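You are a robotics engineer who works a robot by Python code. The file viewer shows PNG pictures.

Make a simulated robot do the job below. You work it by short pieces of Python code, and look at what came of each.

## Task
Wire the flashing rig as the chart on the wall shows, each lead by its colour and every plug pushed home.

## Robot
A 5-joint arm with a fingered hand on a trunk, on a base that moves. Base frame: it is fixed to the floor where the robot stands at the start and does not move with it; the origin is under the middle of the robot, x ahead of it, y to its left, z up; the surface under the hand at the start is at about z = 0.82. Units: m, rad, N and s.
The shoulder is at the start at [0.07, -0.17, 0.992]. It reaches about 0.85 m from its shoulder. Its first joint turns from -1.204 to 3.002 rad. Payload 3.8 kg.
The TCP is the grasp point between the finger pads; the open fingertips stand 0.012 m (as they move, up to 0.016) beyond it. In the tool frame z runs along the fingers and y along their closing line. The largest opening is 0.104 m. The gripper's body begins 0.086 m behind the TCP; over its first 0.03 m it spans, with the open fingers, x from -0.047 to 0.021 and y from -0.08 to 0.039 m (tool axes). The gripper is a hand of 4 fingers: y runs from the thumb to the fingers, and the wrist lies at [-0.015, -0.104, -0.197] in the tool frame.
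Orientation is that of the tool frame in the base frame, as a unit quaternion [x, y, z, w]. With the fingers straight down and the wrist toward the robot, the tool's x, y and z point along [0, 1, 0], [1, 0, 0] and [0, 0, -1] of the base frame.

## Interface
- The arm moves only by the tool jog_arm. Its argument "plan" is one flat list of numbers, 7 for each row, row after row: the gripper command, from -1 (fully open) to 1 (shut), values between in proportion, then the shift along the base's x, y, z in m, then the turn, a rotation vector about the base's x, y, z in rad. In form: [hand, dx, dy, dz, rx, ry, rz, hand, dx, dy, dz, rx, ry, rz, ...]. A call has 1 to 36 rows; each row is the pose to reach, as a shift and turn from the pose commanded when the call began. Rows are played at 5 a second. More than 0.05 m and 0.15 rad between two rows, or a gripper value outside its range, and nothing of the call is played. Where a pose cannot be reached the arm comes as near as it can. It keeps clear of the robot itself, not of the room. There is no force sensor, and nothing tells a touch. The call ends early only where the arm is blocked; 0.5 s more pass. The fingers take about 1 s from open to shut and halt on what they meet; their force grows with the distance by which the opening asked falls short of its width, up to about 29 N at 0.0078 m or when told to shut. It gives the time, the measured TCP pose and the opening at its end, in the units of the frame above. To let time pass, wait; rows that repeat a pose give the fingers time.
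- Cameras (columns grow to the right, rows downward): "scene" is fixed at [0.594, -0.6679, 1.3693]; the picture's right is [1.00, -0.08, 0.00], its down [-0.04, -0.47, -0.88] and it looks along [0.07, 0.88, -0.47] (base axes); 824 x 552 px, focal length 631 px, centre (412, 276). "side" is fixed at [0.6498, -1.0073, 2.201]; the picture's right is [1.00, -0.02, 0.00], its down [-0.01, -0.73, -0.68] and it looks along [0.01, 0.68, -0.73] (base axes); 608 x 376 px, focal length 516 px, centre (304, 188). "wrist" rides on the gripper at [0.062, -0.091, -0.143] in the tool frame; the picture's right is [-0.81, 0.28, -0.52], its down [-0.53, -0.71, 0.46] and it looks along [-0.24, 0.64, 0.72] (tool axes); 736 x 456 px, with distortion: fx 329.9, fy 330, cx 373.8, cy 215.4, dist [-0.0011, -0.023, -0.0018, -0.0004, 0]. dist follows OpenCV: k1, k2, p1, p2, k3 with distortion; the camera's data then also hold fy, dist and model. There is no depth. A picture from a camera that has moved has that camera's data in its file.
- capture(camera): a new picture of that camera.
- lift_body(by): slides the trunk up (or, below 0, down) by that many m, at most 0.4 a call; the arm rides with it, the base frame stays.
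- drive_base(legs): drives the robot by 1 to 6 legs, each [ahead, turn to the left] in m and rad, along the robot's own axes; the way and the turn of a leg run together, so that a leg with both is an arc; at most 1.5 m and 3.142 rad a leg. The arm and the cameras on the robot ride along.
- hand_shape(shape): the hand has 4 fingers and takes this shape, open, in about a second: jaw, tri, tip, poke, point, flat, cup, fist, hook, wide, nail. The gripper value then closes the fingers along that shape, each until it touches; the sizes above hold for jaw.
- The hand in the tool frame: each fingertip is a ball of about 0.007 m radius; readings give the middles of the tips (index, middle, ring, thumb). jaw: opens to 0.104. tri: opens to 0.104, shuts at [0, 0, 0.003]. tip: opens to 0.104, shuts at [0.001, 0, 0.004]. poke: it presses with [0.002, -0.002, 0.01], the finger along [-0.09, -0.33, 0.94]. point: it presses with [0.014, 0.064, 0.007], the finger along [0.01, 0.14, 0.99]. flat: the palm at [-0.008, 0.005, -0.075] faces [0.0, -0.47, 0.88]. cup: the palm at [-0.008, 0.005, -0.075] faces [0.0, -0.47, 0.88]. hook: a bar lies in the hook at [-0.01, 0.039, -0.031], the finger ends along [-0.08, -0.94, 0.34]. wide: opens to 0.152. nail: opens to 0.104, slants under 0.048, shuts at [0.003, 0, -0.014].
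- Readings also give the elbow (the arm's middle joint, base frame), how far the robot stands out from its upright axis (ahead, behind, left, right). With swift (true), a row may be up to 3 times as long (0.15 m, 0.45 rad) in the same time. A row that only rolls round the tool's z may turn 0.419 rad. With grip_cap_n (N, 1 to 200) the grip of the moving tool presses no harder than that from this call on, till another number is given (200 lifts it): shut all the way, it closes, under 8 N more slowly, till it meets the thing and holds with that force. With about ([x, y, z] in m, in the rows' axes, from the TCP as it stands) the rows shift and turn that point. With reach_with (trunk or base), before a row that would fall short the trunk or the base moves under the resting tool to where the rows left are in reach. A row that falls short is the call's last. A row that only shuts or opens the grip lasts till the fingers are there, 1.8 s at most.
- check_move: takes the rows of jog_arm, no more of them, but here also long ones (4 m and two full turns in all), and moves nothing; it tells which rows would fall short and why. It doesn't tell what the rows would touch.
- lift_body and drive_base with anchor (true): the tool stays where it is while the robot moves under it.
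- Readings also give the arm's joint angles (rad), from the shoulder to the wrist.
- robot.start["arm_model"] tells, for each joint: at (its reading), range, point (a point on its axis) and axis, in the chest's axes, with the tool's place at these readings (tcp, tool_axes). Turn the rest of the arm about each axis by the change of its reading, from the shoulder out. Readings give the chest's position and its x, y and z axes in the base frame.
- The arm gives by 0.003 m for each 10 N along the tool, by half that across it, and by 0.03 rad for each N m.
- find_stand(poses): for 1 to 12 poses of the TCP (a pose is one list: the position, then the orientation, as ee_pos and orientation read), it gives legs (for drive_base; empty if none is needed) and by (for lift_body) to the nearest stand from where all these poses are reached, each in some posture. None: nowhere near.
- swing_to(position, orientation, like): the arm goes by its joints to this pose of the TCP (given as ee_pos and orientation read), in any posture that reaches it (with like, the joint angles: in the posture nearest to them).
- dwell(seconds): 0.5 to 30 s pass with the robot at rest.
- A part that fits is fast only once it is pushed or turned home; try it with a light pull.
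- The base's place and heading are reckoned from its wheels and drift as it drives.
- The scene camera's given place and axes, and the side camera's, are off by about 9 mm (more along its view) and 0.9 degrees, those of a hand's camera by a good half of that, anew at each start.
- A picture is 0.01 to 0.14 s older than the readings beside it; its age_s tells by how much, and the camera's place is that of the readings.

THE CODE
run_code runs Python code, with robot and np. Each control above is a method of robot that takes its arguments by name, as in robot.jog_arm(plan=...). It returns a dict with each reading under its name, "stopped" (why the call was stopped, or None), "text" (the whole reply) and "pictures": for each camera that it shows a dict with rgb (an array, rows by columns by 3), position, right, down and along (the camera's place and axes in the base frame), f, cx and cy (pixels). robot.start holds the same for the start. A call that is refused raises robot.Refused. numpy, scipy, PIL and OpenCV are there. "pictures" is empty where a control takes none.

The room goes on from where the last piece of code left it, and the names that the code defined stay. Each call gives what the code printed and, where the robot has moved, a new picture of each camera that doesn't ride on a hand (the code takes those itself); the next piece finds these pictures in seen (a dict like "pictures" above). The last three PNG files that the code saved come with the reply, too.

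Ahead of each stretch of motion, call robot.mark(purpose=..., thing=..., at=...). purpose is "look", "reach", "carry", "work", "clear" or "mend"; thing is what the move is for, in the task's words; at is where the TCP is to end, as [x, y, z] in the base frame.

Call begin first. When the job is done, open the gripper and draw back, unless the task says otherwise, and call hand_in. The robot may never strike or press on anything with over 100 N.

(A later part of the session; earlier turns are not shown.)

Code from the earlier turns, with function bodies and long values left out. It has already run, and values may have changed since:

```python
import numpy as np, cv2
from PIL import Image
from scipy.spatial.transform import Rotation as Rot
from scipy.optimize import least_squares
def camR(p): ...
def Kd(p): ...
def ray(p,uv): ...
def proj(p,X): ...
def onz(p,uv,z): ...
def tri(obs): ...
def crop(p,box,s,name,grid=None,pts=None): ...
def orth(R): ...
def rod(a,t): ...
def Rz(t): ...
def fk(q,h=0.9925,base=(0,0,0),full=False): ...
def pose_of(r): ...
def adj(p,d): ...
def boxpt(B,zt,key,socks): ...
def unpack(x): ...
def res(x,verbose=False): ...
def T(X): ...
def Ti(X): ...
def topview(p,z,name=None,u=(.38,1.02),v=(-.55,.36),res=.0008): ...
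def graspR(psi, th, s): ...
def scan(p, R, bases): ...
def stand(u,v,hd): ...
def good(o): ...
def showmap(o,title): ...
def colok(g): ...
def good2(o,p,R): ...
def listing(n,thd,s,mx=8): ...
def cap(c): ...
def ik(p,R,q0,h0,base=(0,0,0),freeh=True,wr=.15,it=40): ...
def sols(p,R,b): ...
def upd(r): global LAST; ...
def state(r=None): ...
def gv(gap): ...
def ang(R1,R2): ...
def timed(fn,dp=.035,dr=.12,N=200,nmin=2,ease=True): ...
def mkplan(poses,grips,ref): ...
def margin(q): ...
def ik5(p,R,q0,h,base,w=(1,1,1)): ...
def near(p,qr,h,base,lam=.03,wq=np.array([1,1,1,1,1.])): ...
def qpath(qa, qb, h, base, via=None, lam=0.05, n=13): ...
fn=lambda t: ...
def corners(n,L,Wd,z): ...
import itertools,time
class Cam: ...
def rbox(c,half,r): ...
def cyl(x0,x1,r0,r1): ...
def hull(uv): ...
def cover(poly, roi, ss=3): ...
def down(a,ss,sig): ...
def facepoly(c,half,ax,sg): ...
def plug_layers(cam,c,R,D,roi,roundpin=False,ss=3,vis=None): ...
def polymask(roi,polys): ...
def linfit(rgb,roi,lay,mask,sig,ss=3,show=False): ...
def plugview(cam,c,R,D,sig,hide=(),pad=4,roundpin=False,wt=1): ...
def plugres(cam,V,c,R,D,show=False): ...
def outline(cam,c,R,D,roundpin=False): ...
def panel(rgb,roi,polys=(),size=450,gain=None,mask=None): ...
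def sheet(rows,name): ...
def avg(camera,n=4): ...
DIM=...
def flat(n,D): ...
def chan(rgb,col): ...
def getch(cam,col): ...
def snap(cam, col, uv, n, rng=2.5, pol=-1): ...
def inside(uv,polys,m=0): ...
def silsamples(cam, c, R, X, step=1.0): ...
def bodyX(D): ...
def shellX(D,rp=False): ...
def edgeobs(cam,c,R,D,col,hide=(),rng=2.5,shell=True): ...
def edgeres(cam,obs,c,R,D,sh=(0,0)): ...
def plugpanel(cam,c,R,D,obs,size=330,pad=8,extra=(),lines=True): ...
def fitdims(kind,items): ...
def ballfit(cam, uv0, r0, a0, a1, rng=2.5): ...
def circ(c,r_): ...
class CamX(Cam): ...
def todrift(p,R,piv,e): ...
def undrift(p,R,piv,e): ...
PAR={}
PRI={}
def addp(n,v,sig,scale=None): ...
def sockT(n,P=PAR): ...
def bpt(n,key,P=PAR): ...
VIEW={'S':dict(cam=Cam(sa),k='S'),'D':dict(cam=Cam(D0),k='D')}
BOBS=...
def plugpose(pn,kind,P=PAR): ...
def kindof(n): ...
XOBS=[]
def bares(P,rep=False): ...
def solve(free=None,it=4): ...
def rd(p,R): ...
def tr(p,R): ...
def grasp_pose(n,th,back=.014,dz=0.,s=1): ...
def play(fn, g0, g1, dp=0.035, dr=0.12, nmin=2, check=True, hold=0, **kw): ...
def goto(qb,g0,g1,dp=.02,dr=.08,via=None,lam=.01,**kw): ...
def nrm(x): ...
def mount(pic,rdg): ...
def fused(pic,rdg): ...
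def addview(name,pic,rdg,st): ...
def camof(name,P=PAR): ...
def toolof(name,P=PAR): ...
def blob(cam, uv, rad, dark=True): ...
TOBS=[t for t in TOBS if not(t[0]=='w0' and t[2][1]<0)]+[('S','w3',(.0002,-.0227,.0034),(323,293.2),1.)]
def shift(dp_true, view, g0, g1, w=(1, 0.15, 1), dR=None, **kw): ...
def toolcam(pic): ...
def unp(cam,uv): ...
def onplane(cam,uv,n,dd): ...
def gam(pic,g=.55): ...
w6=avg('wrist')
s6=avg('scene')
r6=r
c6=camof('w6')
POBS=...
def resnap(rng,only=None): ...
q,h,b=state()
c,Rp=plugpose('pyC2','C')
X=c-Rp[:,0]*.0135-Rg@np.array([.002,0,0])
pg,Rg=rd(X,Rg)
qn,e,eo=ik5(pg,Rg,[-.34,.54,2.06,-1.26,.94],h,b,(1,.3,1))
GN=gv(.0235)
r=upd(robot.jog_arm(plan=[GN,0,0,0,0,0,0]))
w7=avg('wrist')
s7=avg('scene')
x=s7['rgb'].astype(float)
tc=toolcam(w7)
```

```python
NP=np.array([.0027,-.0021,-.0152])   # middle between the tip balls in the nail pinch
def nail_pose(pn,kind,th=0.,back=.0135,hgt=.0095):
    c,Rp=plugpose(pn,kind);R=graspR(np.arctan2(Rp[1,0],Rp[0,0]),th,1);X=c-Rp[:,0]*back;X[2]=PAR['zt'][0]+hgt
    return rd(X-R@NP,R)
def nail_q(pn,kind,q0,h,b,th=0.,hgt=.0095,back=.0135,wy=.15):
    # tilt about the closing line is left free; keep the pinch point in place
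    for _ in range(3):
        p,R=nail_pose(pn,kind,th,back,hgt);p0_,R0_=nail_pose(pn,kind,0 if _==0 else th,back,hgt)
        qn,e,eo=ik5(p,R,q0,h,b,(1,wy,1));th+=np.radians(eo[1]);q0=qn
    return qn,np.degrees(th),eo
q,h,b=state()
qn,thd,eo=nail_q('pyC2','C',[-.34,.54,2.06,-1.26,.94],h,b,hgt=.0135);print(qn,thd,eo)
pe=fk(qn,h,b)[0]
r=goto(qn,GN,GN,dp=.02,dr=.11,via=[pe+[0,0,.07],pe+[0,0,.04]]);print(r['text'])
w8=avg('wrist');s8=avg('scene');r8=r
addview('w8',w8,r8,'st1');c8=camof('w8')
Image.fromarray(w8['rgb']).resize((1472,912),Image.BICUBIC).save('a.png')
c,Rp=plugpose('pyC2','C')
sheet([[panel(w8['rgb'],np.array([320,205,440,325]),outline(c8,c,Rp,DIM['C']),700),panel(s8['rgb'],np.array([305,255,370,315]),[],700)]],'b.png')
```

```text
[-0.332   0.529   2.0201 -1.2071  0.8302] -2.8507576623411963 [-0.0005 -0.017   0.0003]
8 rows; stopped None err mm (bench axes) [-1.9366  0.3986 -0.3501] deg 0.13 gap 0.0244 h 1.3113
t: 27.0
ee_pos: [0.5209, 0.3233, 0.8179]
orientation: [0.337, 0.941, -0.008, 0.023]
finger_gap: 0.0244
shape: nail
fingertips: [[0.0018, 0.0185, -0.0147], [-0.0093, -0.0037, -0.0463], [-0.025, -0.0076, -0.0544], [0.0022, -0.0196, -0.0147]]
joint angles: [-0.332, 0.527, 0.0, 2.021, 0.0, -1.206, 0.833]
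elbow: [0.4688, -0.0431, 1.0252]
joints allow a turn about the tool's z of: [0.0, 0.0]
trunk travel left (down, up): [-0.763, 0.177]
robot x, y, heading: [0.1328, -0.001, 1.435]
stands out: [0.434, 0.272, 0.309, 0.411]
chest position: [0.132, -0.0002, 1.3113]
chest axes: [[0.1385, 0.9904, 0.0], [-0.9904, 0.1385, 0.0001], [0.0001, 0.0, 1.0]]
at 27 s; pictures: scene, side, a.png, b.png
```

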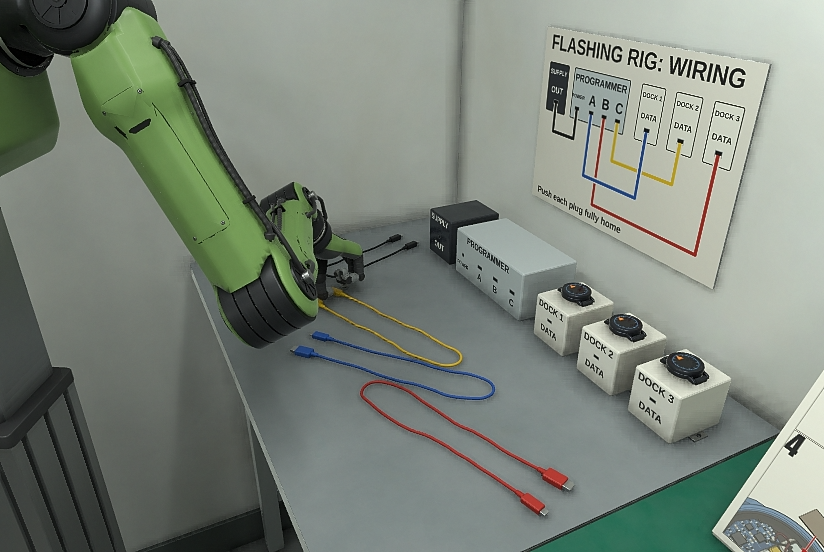

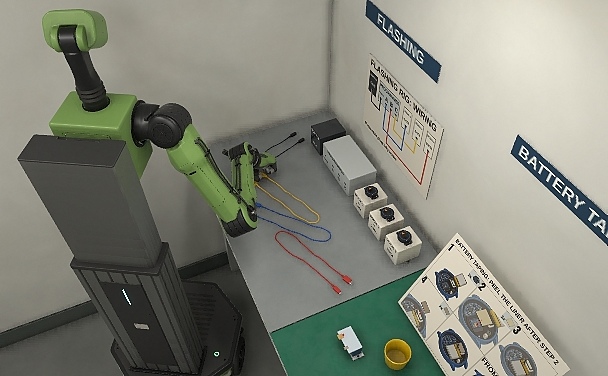

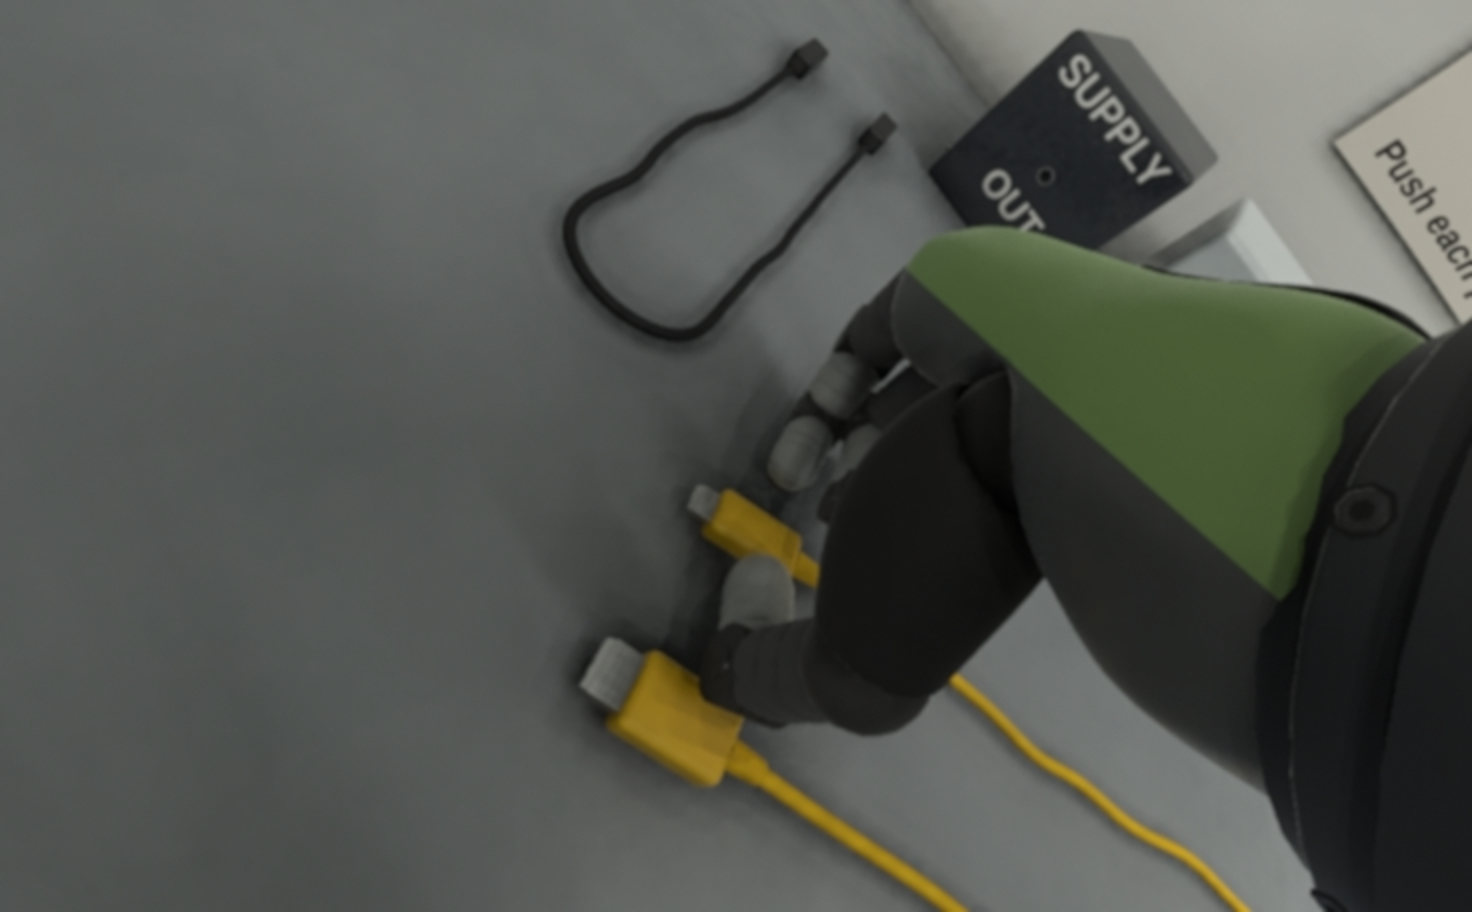

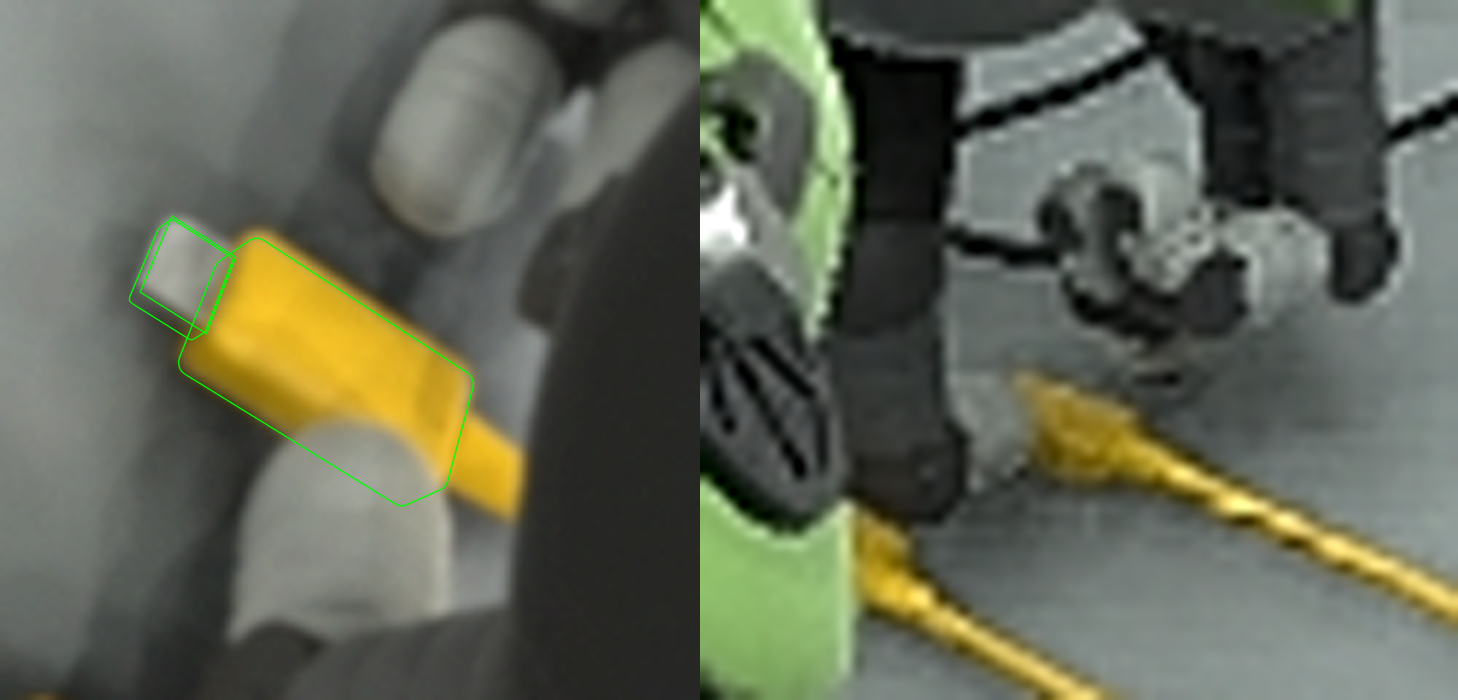

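```python
c8=camof('w8')
BOBS['w8']={'sup':dict(s0=tuple(blob(c8,(522,87.5),3.8)),FTL=(539.5,14),BTR=(609,79),FTR=(597,90.5),FBL=(464.5,86.5))}
THUMB8=[(359,305),(362,288),(370,279),(380,276),(390,279),(397,288),(398,300),(408,300),(410,260),(470,260),(470,370),(385,364),(350,350),(349,330)]
POBS+=[dict(v='w8',p='pyC2',kind='C',col='y',hide=[THUMB8],obs=None),dict(v='w8',p='pyA',kind='A',col='y',hide=[THUMB8],obs=None)]
for rng in (3,1.5,1.5): resnap(rng);SD=solve(it=2)
for n in ('W','zt','st1','nw8','yaw','u0'): print(n,PAR[n],SD[n])
p,R=toolof('w8');c,Rp=plugpose('pyC2','C');print('pinch in plug frame',Rp.T@(p+R@NP-c),'over bench',(p+R@NP)[2]-PAR['zt'],'closing line',Rp.T@R[:,1])
ca,Ra=plugpose('pyA','A');print('yA corners in tool frame',(np.array([ca+Ra@np.array([x,-.00825,.00425]) for x in (0,-.026)])-p)@R)
tc=toolcam(w8);print('thumb joint',onplane(tc,(362.3,332.3),(1,0,0),.0027+.0087))
c8=camof('w8');cS8=CamX(Cam(s8),PAR['S']);tips=p+np.array(r8['fingertips'])@R.T
J=onplane(tc,(362.3,332.3),(1,0,0),.0027+.0087)-[.0087,0,0]
sheet([[plugpanel(camof(o['v']),*plugpose(o['p'],o['kind']),DIM[o['kind']],o['obs'],400) for o in POBS[-2:]],[panel(gam(w8),np.array([330,205,440,370]),[circ(c8(tips[0])[0],12),circ(c8(tips[3])[0],16.5),circ(c8(p+R@(J+[.0087,0,0]))[0],1)],700),panel(s8['rgb'],np.array([305,255,370,315]),[circ(cS8(tips[0])[0],3.9),circ(cS8(tips[3])[0],4.5),circ(cS8(p+R@J)[0],4.8)],700)]],'a.png')
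```

```text
W [ 0.0016  0.0015 -0.0008 -0.0092 -0.0071  0.0055] [0.0006 0.0005 0.0009 0.0019 0.0021 0.002 ]
zt [0.8199] [0.0007]
st1 [0.0006 0.0009 0.0034] [0.0021 0.0023 0.0035]
nw8 [ 0.0001 -0.0002 -0.0005 -0.0004  0.0006  0.0033] [0.0004 0.0003 0.0004 0.0014 0.0013 0.0011]
yaw [0.397] [0.0028]
u0 [0.8418] [0.0016]
pinch in plug frame [-0.0124  0.0006  0.0091] over bench [0.0128] closing line [ 0.0042 -1.     -0.0008]
yA corners in tool frame [[ 0.0186 -0.0416 -0.0116]
 [-0.0073 -0.0442 -0.0104]]
thumb joint [ 0.0114 -0.0468 -0.0334]
at 27 s; pictures: a.png
```

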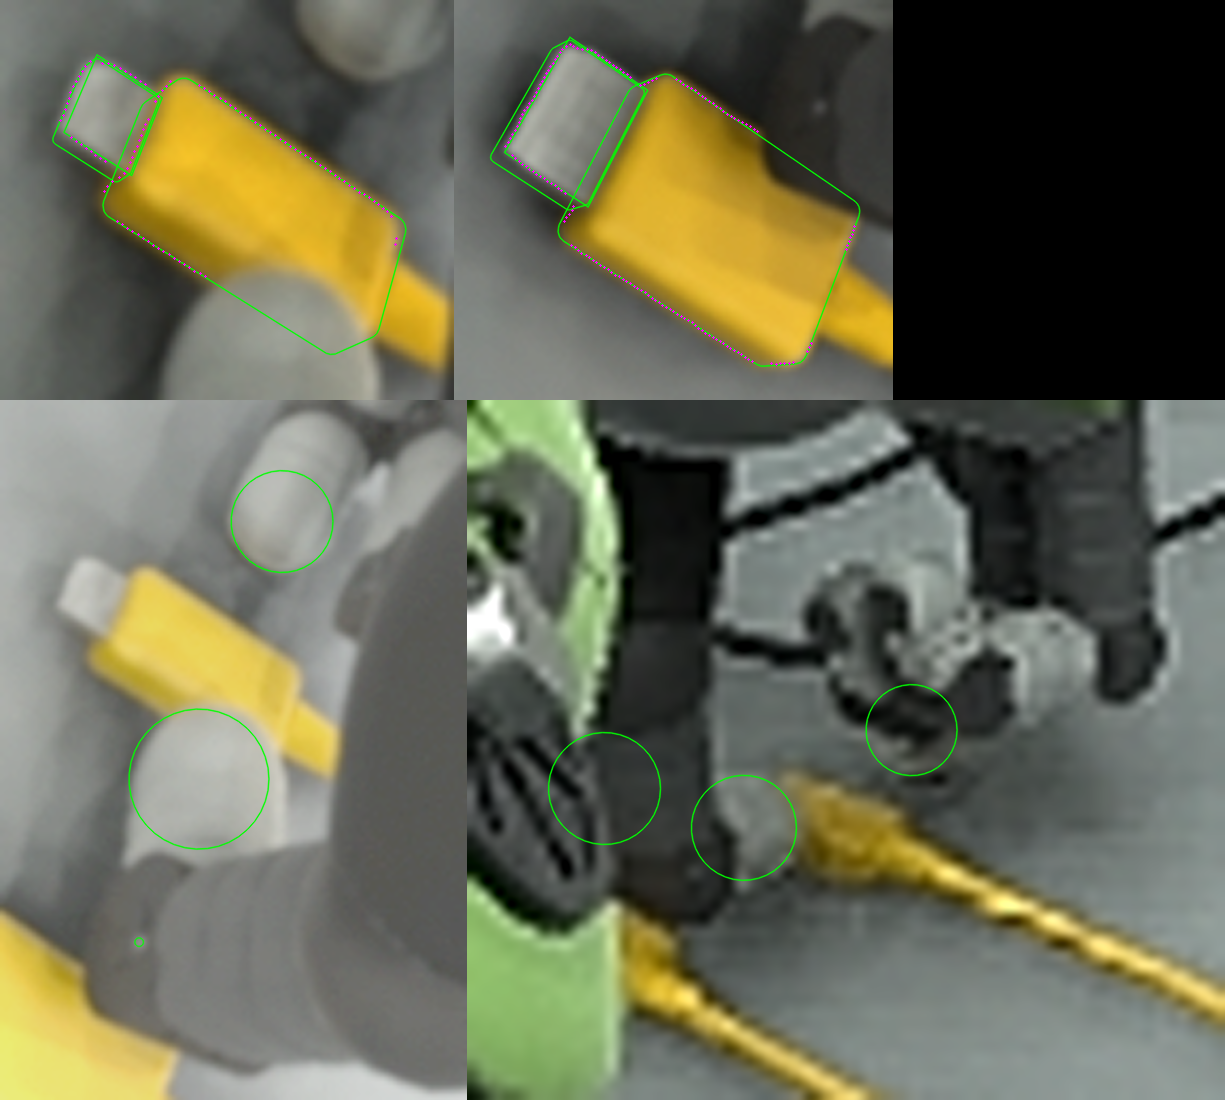

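```python
NP=np.array([.0025,-.001,-.015])
p,R=toolof('w8');tgt=c+Rp@np.array([-.0135,-.0008,0]);tgt[2]=PAR['zt'][0]+.0088
print(Rp.T@(tgt-(p+R@NP)))
GN2=gv(.0195)
r=shift(tgt-(p+R@NP),'w8',GN2,GN2,dp=.0015);print(r['text'])
w9=avg('wrist');s9=avg('scene');r9=r
addview('w9',w9,r9,'st1');c9=camof('w9')
BOBS['w9']={'sup':dict(s0=tuple(blob(c9,c9(bpt('sup','s0'))[0],3.8)))}
THUMB9=[(359,305),(362,286),(370,276),(380,273),(390,276),(398,286),(399,298),(408,298),(410,260),(470,260),(470,370),(385,364),(350,350),(349,325)]
POBS+=[dict(v='w9',p='pyC2',kind='C',col='y',hide=[THUMB9],obs=None),dict(v='w9',p='pyA',kind='A',col='y',hide=[THUMB9],obs=None)]
for rng in (3,1.5,1.5): resnap(rng,['w9']);SD=solve(['nw9'],it=3)
for v in ('w8','w9'):
    p,R=toolof(v);print(v,'pinch in plug frame',Rp.T@(p+R@NP-c),'over bench',(p+R@NP)[2]-PAR['zt'],PAR['n'+v])
sheet([[plugpanel(camof(o['v']),*plugpose(o['p'],o['kind']),DIM[o['kind']],o['obs'],400) for o in POBS[-2:]],[panel(gam(w9),np.array([330,205,440,370]),[],700),panel(s9['rgb'],np.array([305,255,370,315]),[],700)]],'a.png')
```

```text
[-0.0009 -0.0003 -0.0038]
turn left over [ 0.005   0.1734 -0.0027]
5 rows; stopped None err mm (bench axes) [ 0.2565 -0.1388 -0.8453] deg 0.26 gap 0.0204 h 1.3113
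t: 28.7
ee_pos: [0.5229, 0.3239, 0.8136]
orientation: [0.337, 0.941, -0.009, 0.021]
finger_gap: 0.0204
shape: nail
fingertips: [[0.0032, 0.0168, -0.014], [-0.0086, -0.0039, -0.0484], [-0.025, -0.0076, -0.0544], [0.0022, -0.0184, -0.0157]]
joint angles: [-0.333, 0.525, 0.0, 2.007, 0.0, -1.194, 0.831]
elbow: [0.4688, -0.0431, 1.0252]
joints allow a turn about the tool's z of: [0.0, 0.0]
trunk travel left (down, up): [-0.763, 0.177]
robot x, y, heading: [0.1328, -0.001, 1.435]
stands out: [0.432, 0.272, 0.309, 0.41]
chest position: [0.1321, -0.0002, 1.3113]
chest axes: [[0.1385, 0.9904, 0.0], [-0.9904, 0.1385, 0.0003], [0.0003, 0.0, 1.0]]
w8 pinch in plug frame [-0.0126 -0.0005  0.0089] over bench [0.0126] [ 0.0001 -0.0002 -0.0005 -0.0004  0.0006  0.0033]
w9 pinch in plug frame [-0.0145 -0.0027  0.0021] over bench [0.0058] [ 0.0017  0.0006 -0.0028  0.0009 -0.005   0.0033]
at 29 s; pictures: scene, side, a.png
```

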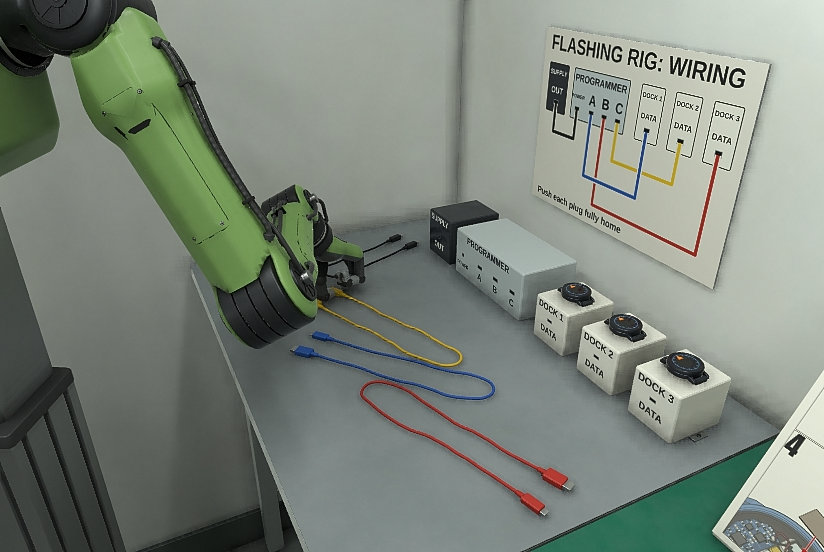

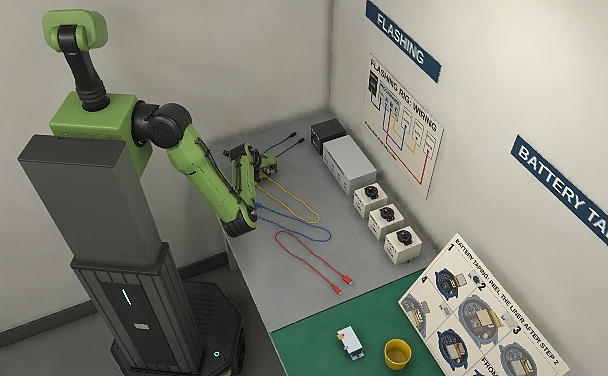

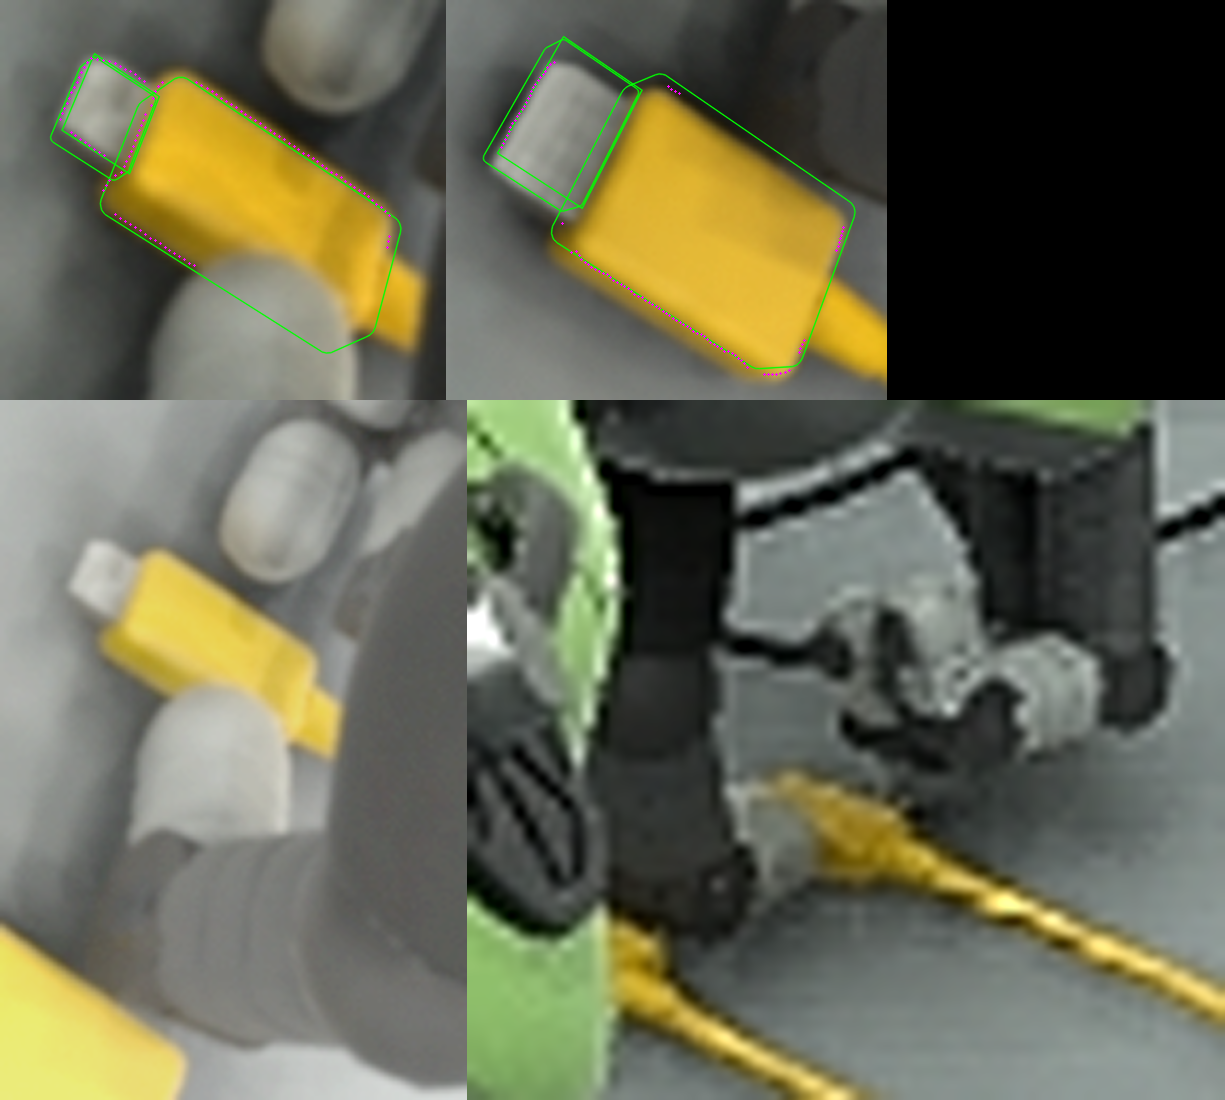

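```python
addp('pyA2',PAR['pyA']+np.r_[Rp[:2,1]*.002,0],[.01,.01,.2]);POBS[-1]['p']='pyA2';PAR['nw9'][:]=PAR['nw8']
for rng in (3,1.5,1.5): resnap(rng,['w9']);SD=solve(['nw9','pyA2'],it=3)
for v in ('w8','w9'):
    p,R=toolof(v);print(v,'pinch in plug frame',Rp.T@(p+R@NP-c),'over bench',(p+R@NP)[2]-PAR['zt'],PAR['n'+v],[a[2] for a in fused(w8 if v=='w8' else w9,VIEW[v]['rd'])[2]])
# relative camera motion from tracked picture points
def track(a,b,pts,win=21):
    ga,gb=[cv2.cvtColor(np.clip(x['rgb'].astype(float)*110/np.median(x['rgb'][:150,:300]),0,255).astype(np.uint8),cv2.COLOR_RGB2GRAY) for x in (a,b)]
    o,st,_=cv2.calcOpticalFlowPyrLK(ga,gb,np.float32(pts)[:,None],None,winSize=(win,win),maxLevel=2,criteria=(3,50,.001));return o[:,0]
c8=camof('w8');zt=PAR['zt'][0]
ptsT=[(404,29),(438,66),(290,105),(343,166),(287,135),(350,250)];ptsF=[(522,87.5),(540,35),(575,85),(497,93),(556,60)]
X=[onplane(c8,uv,(0,0,1),zt+z) for uv,z in zip(ptsT,(.008,.008,.002,.002,.002,.005))]+[onplane(c8,uv,Rz(PAR['yaw'][0])[:,0],PAR['u0'][0]) for uv in ptsF]
uv=track(w8,w9,ptsT+ptsF);print(uv-np.array(ptsT+ptsF))
p8,R8=toolof('w8')
def f(x): return np.r_[((CamX(c8,np.zeros(6),None,(p8,x))(np.array(X))-uv)/.15).ravel(),x[3:]/.002]
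x=least_squares(f,np.zeros(6),x_scale=1e-3,loss='soft_l1');print(Rp.T@x.x[:3],x.x[3:],x.fun)
```

```text
w8 pinch in plug frame [-0.0126 -0.0005  0.0089] over bench [0.0126] [ 0.0001 -0.0002 -0.0005 -0.0004  0.0006  0.0033] [np.float64(0.8179), np.float64(0.8185513314394037), np.float64(0.818286824924533)]
w9 pinch in plug frame [-0.0135 -0.0008  0.0042] over bench [0.008] [-0.0004 -0.0002 -0.0006 -0.0002  0.0001  0.0025] [np.float64(0.8136), np.float64(0.8134495537904203), np.float64(0.813989635669144)]
[[ 2.6222 -5.3146]
 [ 2.9508 -4.8945]
 [ 1.1224 -6.384 ]
 [ 2.5311 -5.0885]
 [ 0.8332 -7.0479]
 [ 2.7236 -3.8896]
 [ 4.144  -4.3926]
 [ 4.6752 -5.511 ]
 [ 5.1688 -4.8219]
 [ 3.6825 -4.3014]
 [ 4.945  -5.2176]]
[-0.0011 -0.0005 -0.0049] [-0.0008  0.0015  0.0003] [-0.7689 -0.3621 -0.0035  0.8386  0.0671 -1.7902 -1.7056 -0.8751  1.7587  4.7725  0.0819  0.1952  0.0114 -0.3747  0.0273 -0.2634  0.5777 -0.0509 -0.3121
  0.7949 -0.0434  0.2062 -0.3902  0.7721  0.1502]
at 29 s; pictures: none, as the robot has not moved
```

```python
r=upd(robot.jog_arm(plan=[GN2,0,0,-.0006,0,0,0,GN2,0,0,-.0012,0,0,0]));print(r['text'])
w10=avg('wrist');r10=r
uv2=track(w8,w10,ptsT+ptsF)
def f2(x): return np.r_[((CamX(c8,np.zeros(6),None,(p8,x))(np.array(X))-uv2)/.15).ravel(),x[3:]/.002]
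x2=least_squares(f2,np.zeros(6),x_scale=1e-3,loss='soft_l1');print(Rp.T@(x2.x[:3]-x.x[:3]),x2.x[3:]-x.x[3:])
print('fingers',track(w9,w10,[(394,245),(380,300),(362,325),(420,195)])-[(394,245),(380,300),(362,325),(420,195)],'plug',track(w9,w10,[(353,247)])-[(353,247)])
a,b_=nrm(w9['rgb']),nrm(w10['rgb'])
crop(np.stack([a,b_,b_],-1).astype(np.uint8),(300,180,460,400),5,'a.png',20);
```

```text
t: 29.5
ee_pos: [0.5237, 0.3236, 0.8129]
orientation: [0.337, 0.941, -0.008, 0.021]
finger_gap: 0.0202
shape: nail
fingertips: [[0.0032, 0.0168, -0.014], [-0.0086, -0.0039, -0.0484], [-0.025, -0.0076, -0.0544], [0.0022, -0.0184, -0.0157]]
joint angles: [-0.333, 0.527, 0.0, 2.005, 0.0, -1.189, 0.833]
elbow: [0.4702, -0.0455, 1.0253]
joints allow a turn about the tool's z of: [0.0, 0.0]
trunk travel left (down, up): [-0.763, 0.177]
robot x, y, heading: [0.1328, -0.0011, 1.435]
stands out: [0.432, 0.272, 0.309, 0.411]
chest position: [0.132, -0.0003, 1.3113]
chest axes: [[0.1385, 0.9904, 0.0], [-0.9904, 0.1385, 0.0002], [0.0002, -0.0001, 1.0]]
[-0.0009 -0.0006  0.0003] [ 0.0013 -0.0017  0.    ]
fingers [[-0.5649  0.3281]
 [-0.8674  0.2799]
 [ 0.1594  0.5047]
 [-0.1282 -0.2003]] plug [[-2.0533  0.1779]]
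at 29 s; pictures: scene, side, a.png
```

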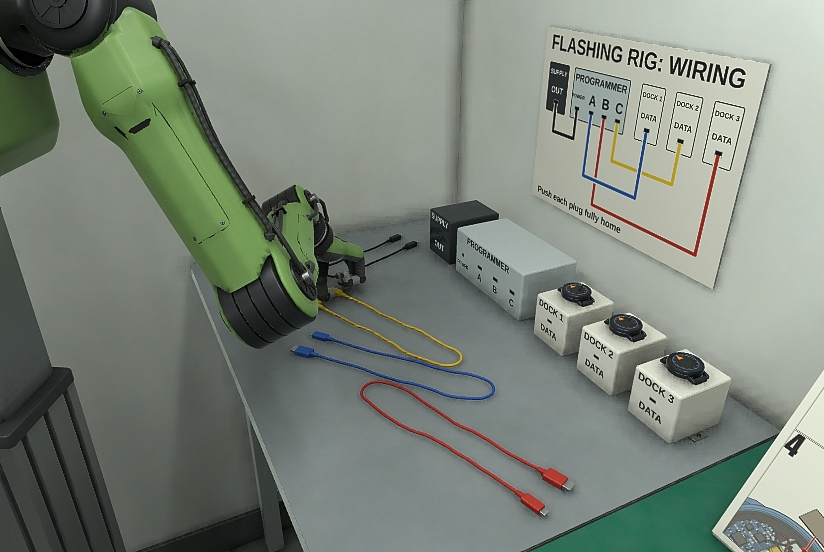

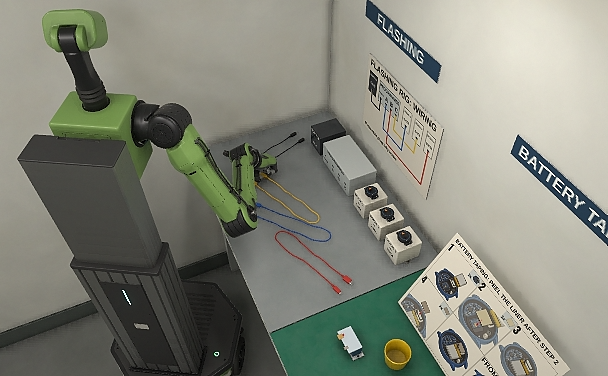

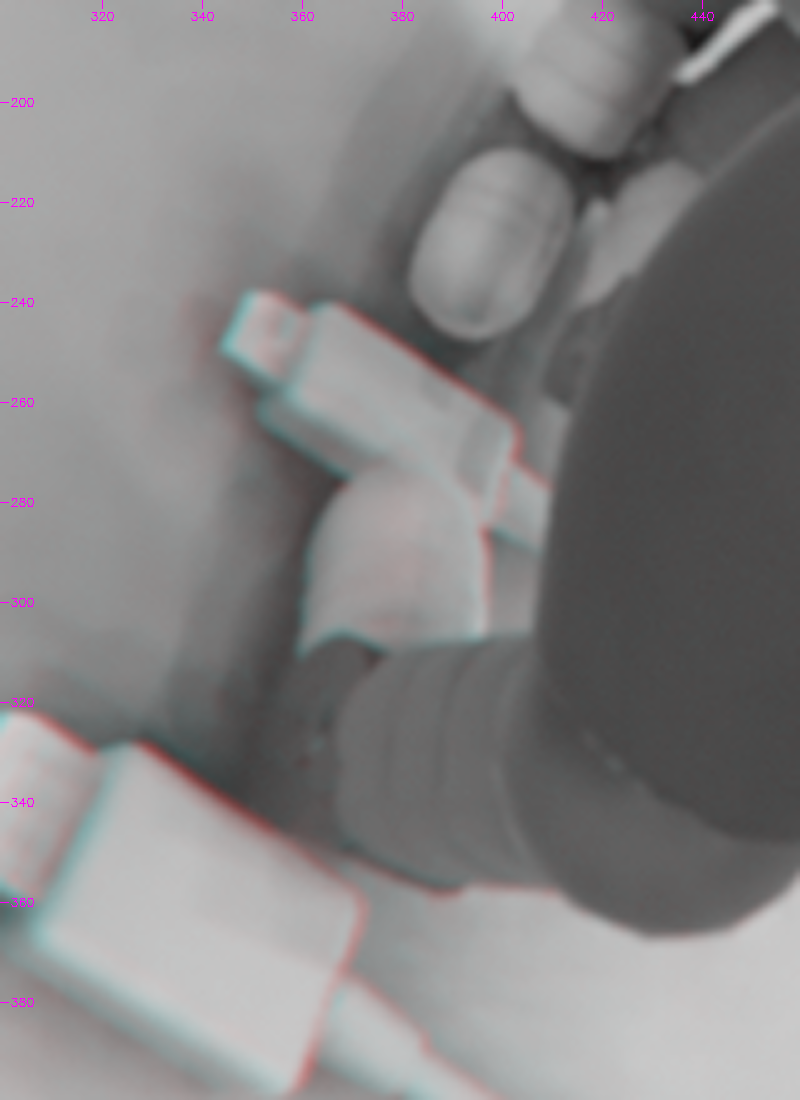

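```python
r=upd(robot.jog_arm(plan=[1,0,0,0,0,0,0],grip_cap_n=5));print(r['text'])
w11=avg('wrist');s11=avg('scene');r11=r
sheet([[panel(gam(w11,.7),np.array([330,195,440,345]),[],800),panel(s11['rgb'],np.array([310,260,365,310]),[],800)]],'a.png')
```

```text
t: 30.2
ee_pos: [0.5235, 0.324, 0.8134]
orientation: [0.337, 0.941, -0.008, 0.021]
finger_gap: 0.0115
shape: nail
fingertips: [[0.004, 0.012, -0.0127], [-0.0086, -0.0039, -0.0484], [-0.025, -0.0076, -0.0544], [0.0018, -0.0132, -0.0138]]
joint angles: [-0.333, 0.527, 0.0, 2.005, 0.0, -1.189, 0.833]
elbow: [0.4702, -0.0455, 1.0253]
joints allow a turn about the tool's z of: [0.0, 0.0]
trunk travel left (down, up): [-0.763, 0.177]
robot x, y, heading: [0.1328, -0.001, 1.435]
stands out: [0.428, 0.272, 0.309, 0.411]
chest position: [0.1319, -0.0003, 1.3114]
chest axes: [[0.1385, 0.9904, 0.0001], [-0.9904, 0.1385, 0.0001], [0.0001, -0.0001, 1.0]]
at 30 s; pictures: scene, side, a.png
```

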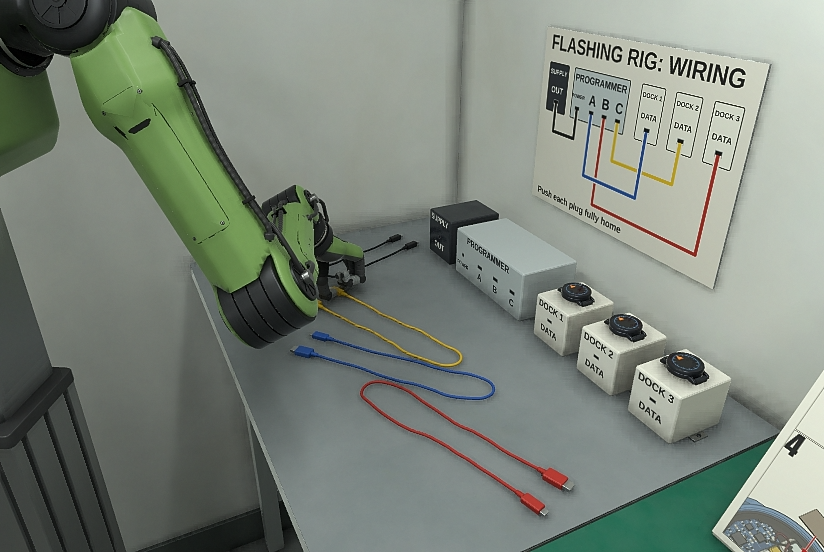

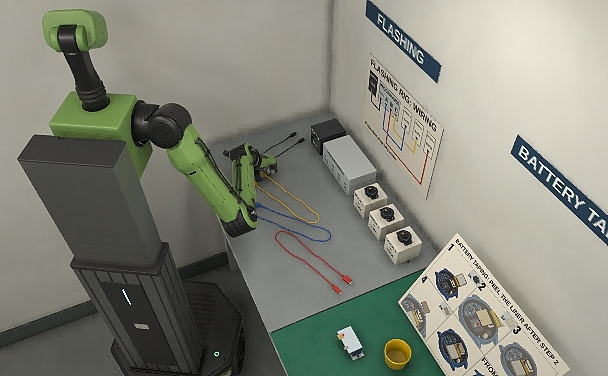

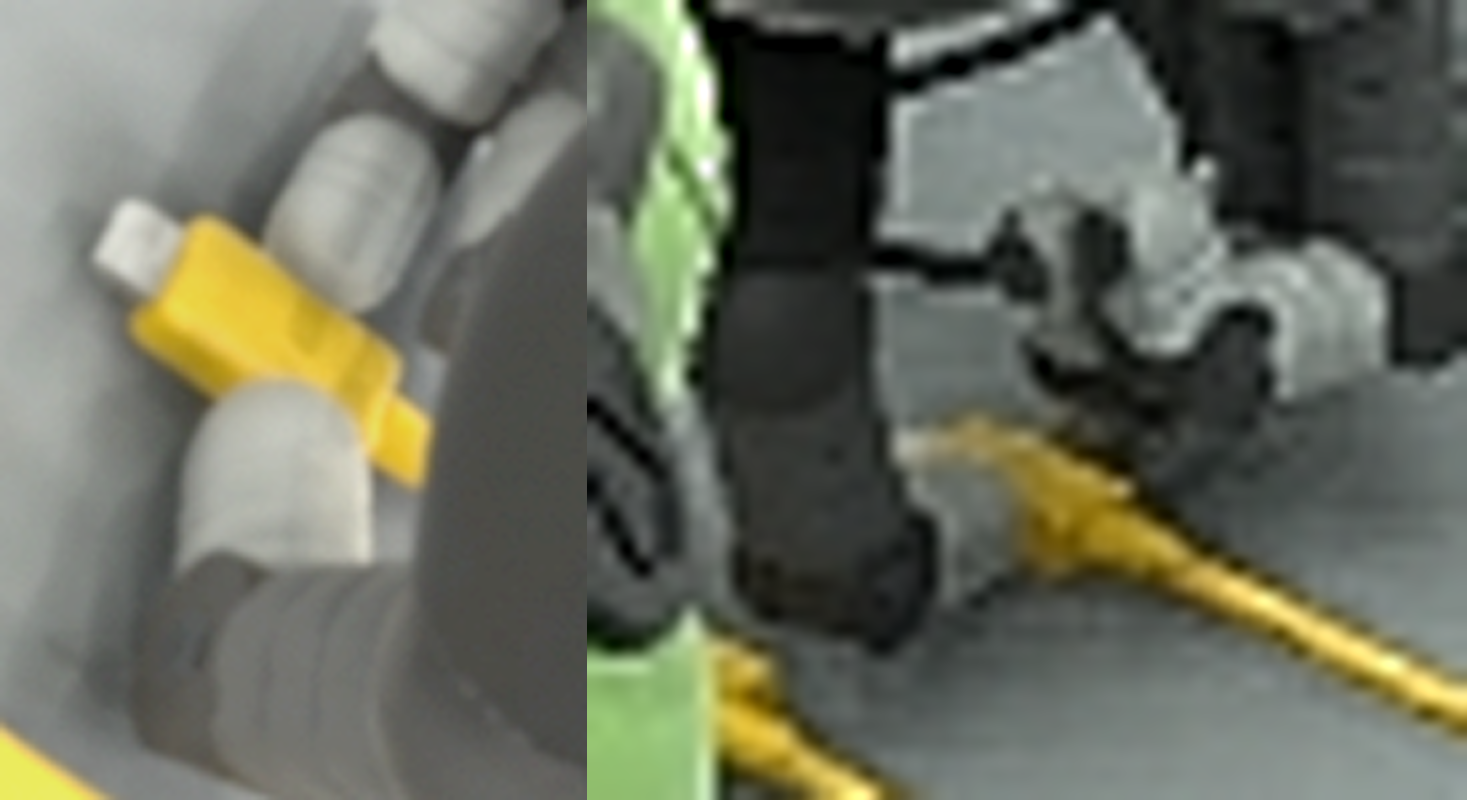

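```python
r=upd(robot.jog_arm(plan=[1,0,0,0,0,0,0],grip_cap_n=12));print(r['finger_gap'],r['fingertips'])
w12=avg('wrist',2);r12=r
robot.mark(purpose='carry',thing='yellow lead, small plug',at=[float(v) for v in Rz(PAR['yaw'][0])@(sockT('d2')-[.017,0,.011])])
if r['finger_gap']>.007:
    r=shift(np.array([0,0,.022]),None,1,1,dp=.007);print(r['text'])
w13=avg('wrist');s13=avg('scene');r13=r
sheet([[panel(gam(w12,.7),np.array([330,215,430,315]),[],600),panel(gam(w13,.7),np.array([330,215,430,315]),[],600)],[panel(s13['rgb'],np.array([305,250,375,310]),[],600)]],'a.png')
```

```text
0.0094 [[0.0041, 0.0112, -0.0135], [-0.0079, -0.0033, -0.0526], [-0.0247, -0.0066, -0.0599], [0.0033, -0.0133, -0.0149]]
turn left over [-0.049  -1.8099  0.0272]
6 rows; stopped None err mm (bench axes) [-0.4495 -1.5801 -1.5455] deg 0.27 gap 0.0086 h 1.3113
t: 32.9
ee_pos: [0.524, 0.3219, 0.8346]
orientation: [0.338, 0.94, -0.014, 0.035]
finger_gap: 0.0086
shape: nail
fingertips: [[0.0049, 0.0113, -0.0133], [-0.0071, -0.0027, -0.0584], [-0.0252, -0.0052, -0.0652], [0.0033, -0.0133, -0.0149]]
joint angles: [-0.318, 0.543, 0.0, 2.073, 0.0, -1.293, 0.82]
elbow: [0.4743, -0.0425, 1.0261]
joints allow a turn about the tool's z of: [0.0, 0.0]
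trunk travel left (down, up): [-0.763, 0.177]
robot x, y, heading: [0.1328, -0.001, 1.435]
stands out: [0.429, 0.272, 0.309, 0.417]
chest position: [0.132, -0.0003, 1.3113]
chest axes: [[0.1385, 0.9904, 0.0], [-0.9904, 0.1385, 0.0002], [0.0002, -0.0001, 1.0]]
at 33 s; pictures: scene, side, a.png
```

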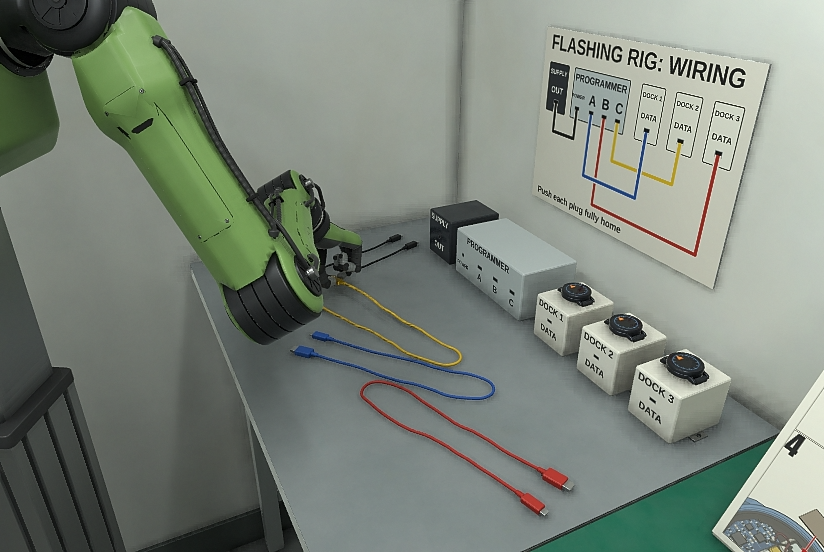

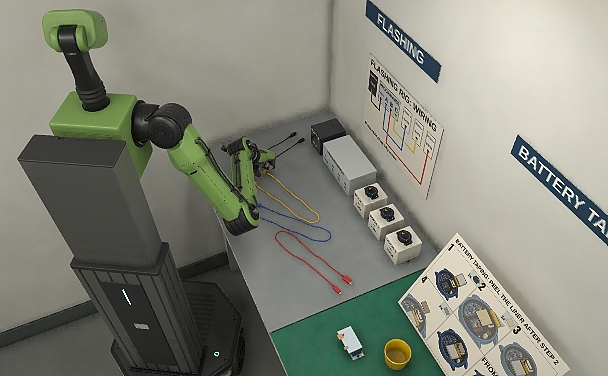

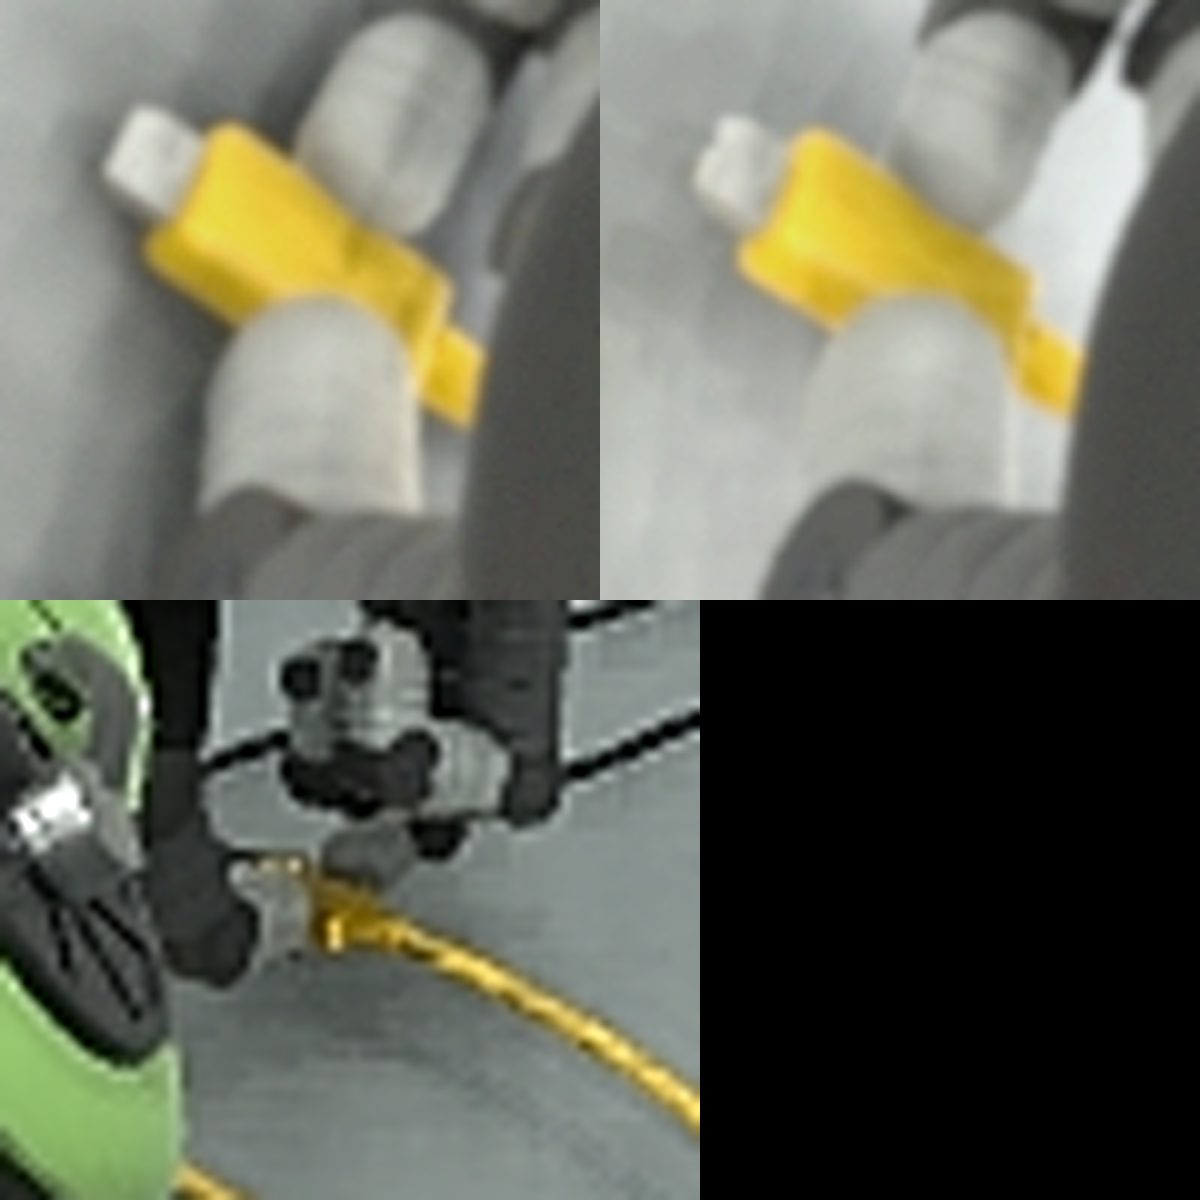

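```python
addp('dimA',DIM['A'],[.001,.001,.001,.001,.001,.0007]);addp('dimC',DIM['C'],[.001,.001,.001,.001,.001,.0007]);addp('dimK',DIM['K'],[.002,.001,.001,.001,.0005,.0005])
addp('bias',[0,0],.4)
def plugpose(pn,kind,P=PAR):
    x=P[pn];return np.array([x[0],x[1],P['zt'][0]+P['dim'+kind][2]/2]),Rz(x[2])
def eres(cam,obs,c,R,D,bias):
    if not obs: return np.zeros(0)
    e=edgeres(cam,obs,c,R,D);pt=np.concatenate([np.full(len(o['uv']),o['part']) for o in obs])
    return (e+bias*(pt==0))*np.where(pt==0,1,.5)
def bares(P,rep=False):
    C={v:camof(v,P) for v in VIEW};r=[]
    for v,bo in BOBS.items():
        for n,o in bo.items():
            e=C[v]([bpt(n,k,P) for k in o])-np.array(list(o.values()));sc=np.array([[.25 if k[0]=='s' else (.7 if v in 'SD' else 1.5)] for k in o])
            r.append((e/sc).ravel())
            if rep and v not in 'SD': print(v,n,np.round(e,1).tolist())
    for v,hv,tp,uv,sg in TOBS:
        p,R=toolof(hv,P);e=C[v](p+R@np.array(tp))[0]-uv;r.append(e/sg)
    for o in POBS:
        if o['obs']:
            e=eres(C[o['v']],o['obs'],*plugpose(o['p'],o['kind'],P),P['dim'+o['kind']],P['bias'][int(o['v'][0]=='S')]);r.append(e/(.25*max(1,np.sqrt(len(e)/8))))
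            if rep: print(o['v'],o['p'],len(e),np.round(np.sqrt(np.mean(e**2)),2))
    for f in XOBS: r.append(f(P,C))
    for n,(v0,sg) in PRI.items(): r.append((P[n]-v0)/sg)
    return np.concatenate(r)
def syncdim():
    for k in 'ACK': DIM[k]=PAR['dim'+k].copy()
t0=time.time()
for rng in (1.5,1.5): resnap(rng);SD=solve(it=2);syncdim()
print(time.time()-t0)
for n in ('dimA','dimC','bias','W','zt'): print(n,PAR[n]*1e3,SD[n]*1e3)
RN=np.diag([1.,-1,-1])   # plug axes in the tool frame when upright
def fingerhide(pic,rdg):
    tc=toolcam(pic);ft=np.array(rdg['fingertips']);th=ft[3]
    return [hull(np.r_[circ(tc(th)[0]+[1.5,0],17.3),circ(tc(th+[0,-.012,-.004])[0]+[2,0],19)]),[(409,300),(410,260),(470,260),(470,370),(409,364)]]
def inhand(pic,rdg,kind,col,c0,R0,sp=(.002,.002,.002),sr=(.2,.2,.2),hide=None,rngs=(3,2,1.5,1.5)):
    tc=toolcam(pic);D=DIM[kind];hide=fingerhide(pic,rdg) if hide is None else hide;x=np.zeros(6);piv=np.array([-.013,0,0])
    def un(x):
        R=R0@Rot.from_rotvec(x[3:]).as_matrix();return c0+R0@piv+x[:3]-R@piv,R
    for rng in rngs:
        obs=edgeobs(tc,*un(x),D,col,hide,rng)
        def f(x):
            e=eres(tc,obs,*un(x),D,PAR['bias'][0]);return np.r_[e/(.2*max(1,np.sqrt(len(e)/16))),x/np.r_[sp,sr]]
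        s_=least_squares(f,x,x_scale=[1e-3]*3+[.03]*3,loss='soft_l1',f_scale=1.);x=s_.x
    c,R=un(x);sd=np.sqrt(np.diag(np.linalg.inv(s_.jac.T@s_.jac)))
    print('mid',(c+R@piv)*1e3,'tip',(c+R[:,0]*D[3])*1e3,'roll,pitch,yaw',np.degrees(Rot.from_matrix(RN.T@R).as_rotvec()).round(1),'sd',(sd[:3]*1e3).round(1),np.degrees(sd[3:]).round(1),'rms',np.sqrt(np.mean(eres(tc,obs,c,R,D,PAR['bias'][0])**2)).round(2))
    return c,R,plugpanel(tc,c,R,D,obs,420)
p,R=toolof('w9');c,Rp=plugpose('pyC2','C');c0,R0=R.T@(c-p),R.T@Rp
print('on the bench',(c0+R0@[-.013,0,0])*1e3,np.degrees(Rot.from_matrix(RN.T@R0).as_rotvec()))
ims=[]
for pic,rdg in ((w9,r9),(w11,r11),(w12,r12),(w13,r13)):
    cH,RH,im=inhand(pic,rdg,'C','y',c0,R0);ims.append(im)
sheet([ims[:2],ims[2:]],'a.png')
```

```text
15.50621771812439
dimA [25.2879 16.5605  8.2043  9.5153 12.0633  3.3413] [0.1497 0.1158 0.1975 0.1189 0.1618 0.4423]
dimC [25.0472 13.0568  6.8435  7.1837  8.466   1.4611] [0.2488 0.16   0.2006 0.1328 0.2086 0.377 ]
bias [-213.5731 -187.0939] [77.6228 58.7816]
W [ 1.2041  2.3376 -0.4951 -6.2956 -5.8295  4.0972] [0.5529 0.5748 0.8244 1.9108 1.8994 1.888 ]
zt [821.8638] [0.704]
on the bench [  3.3643  -2.9026 -11.9969] [-0.1331 -2.6328 -0.783 ]
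mid [  3.0131  -2.5363 -11.3682] tip [ 23.1417  -1.1595 -10.7969] roll,pitch,yaw [-3.4  1.7 -3.9] sd [0.4 0.7 1.1] [2.8 1.7 1.2] rms 0.45
mid [  3.3989   0.4858 -10.5972] tip [23.4084  3.0503 -9.9453] roll,pitch,yaw [-1.8  2.  -7.3] sd [0.4 0.9 1.3] [2.7 1.7 1.2] rms 0.41
mid [  3.6064  -0.1169 -11.2034] tip [ 23.6212   2.352  -10.3702] roll,pitch,yaw [-1.   2.4 -7. ] sd [0.4 0.8 1.2] [2.6 1.7 1.2] rms 0.46
mid [  4.1556  -1.1286 -11.5936] tip [ 24.2497   0.5561 -10.7165] roll,pitch,yaw [-1.8  2.6 -4.7] sd [0.5 1.  1.4] [2.7 1.8 1.3] rms 0.44
at 33 s; pictures: a.png
```

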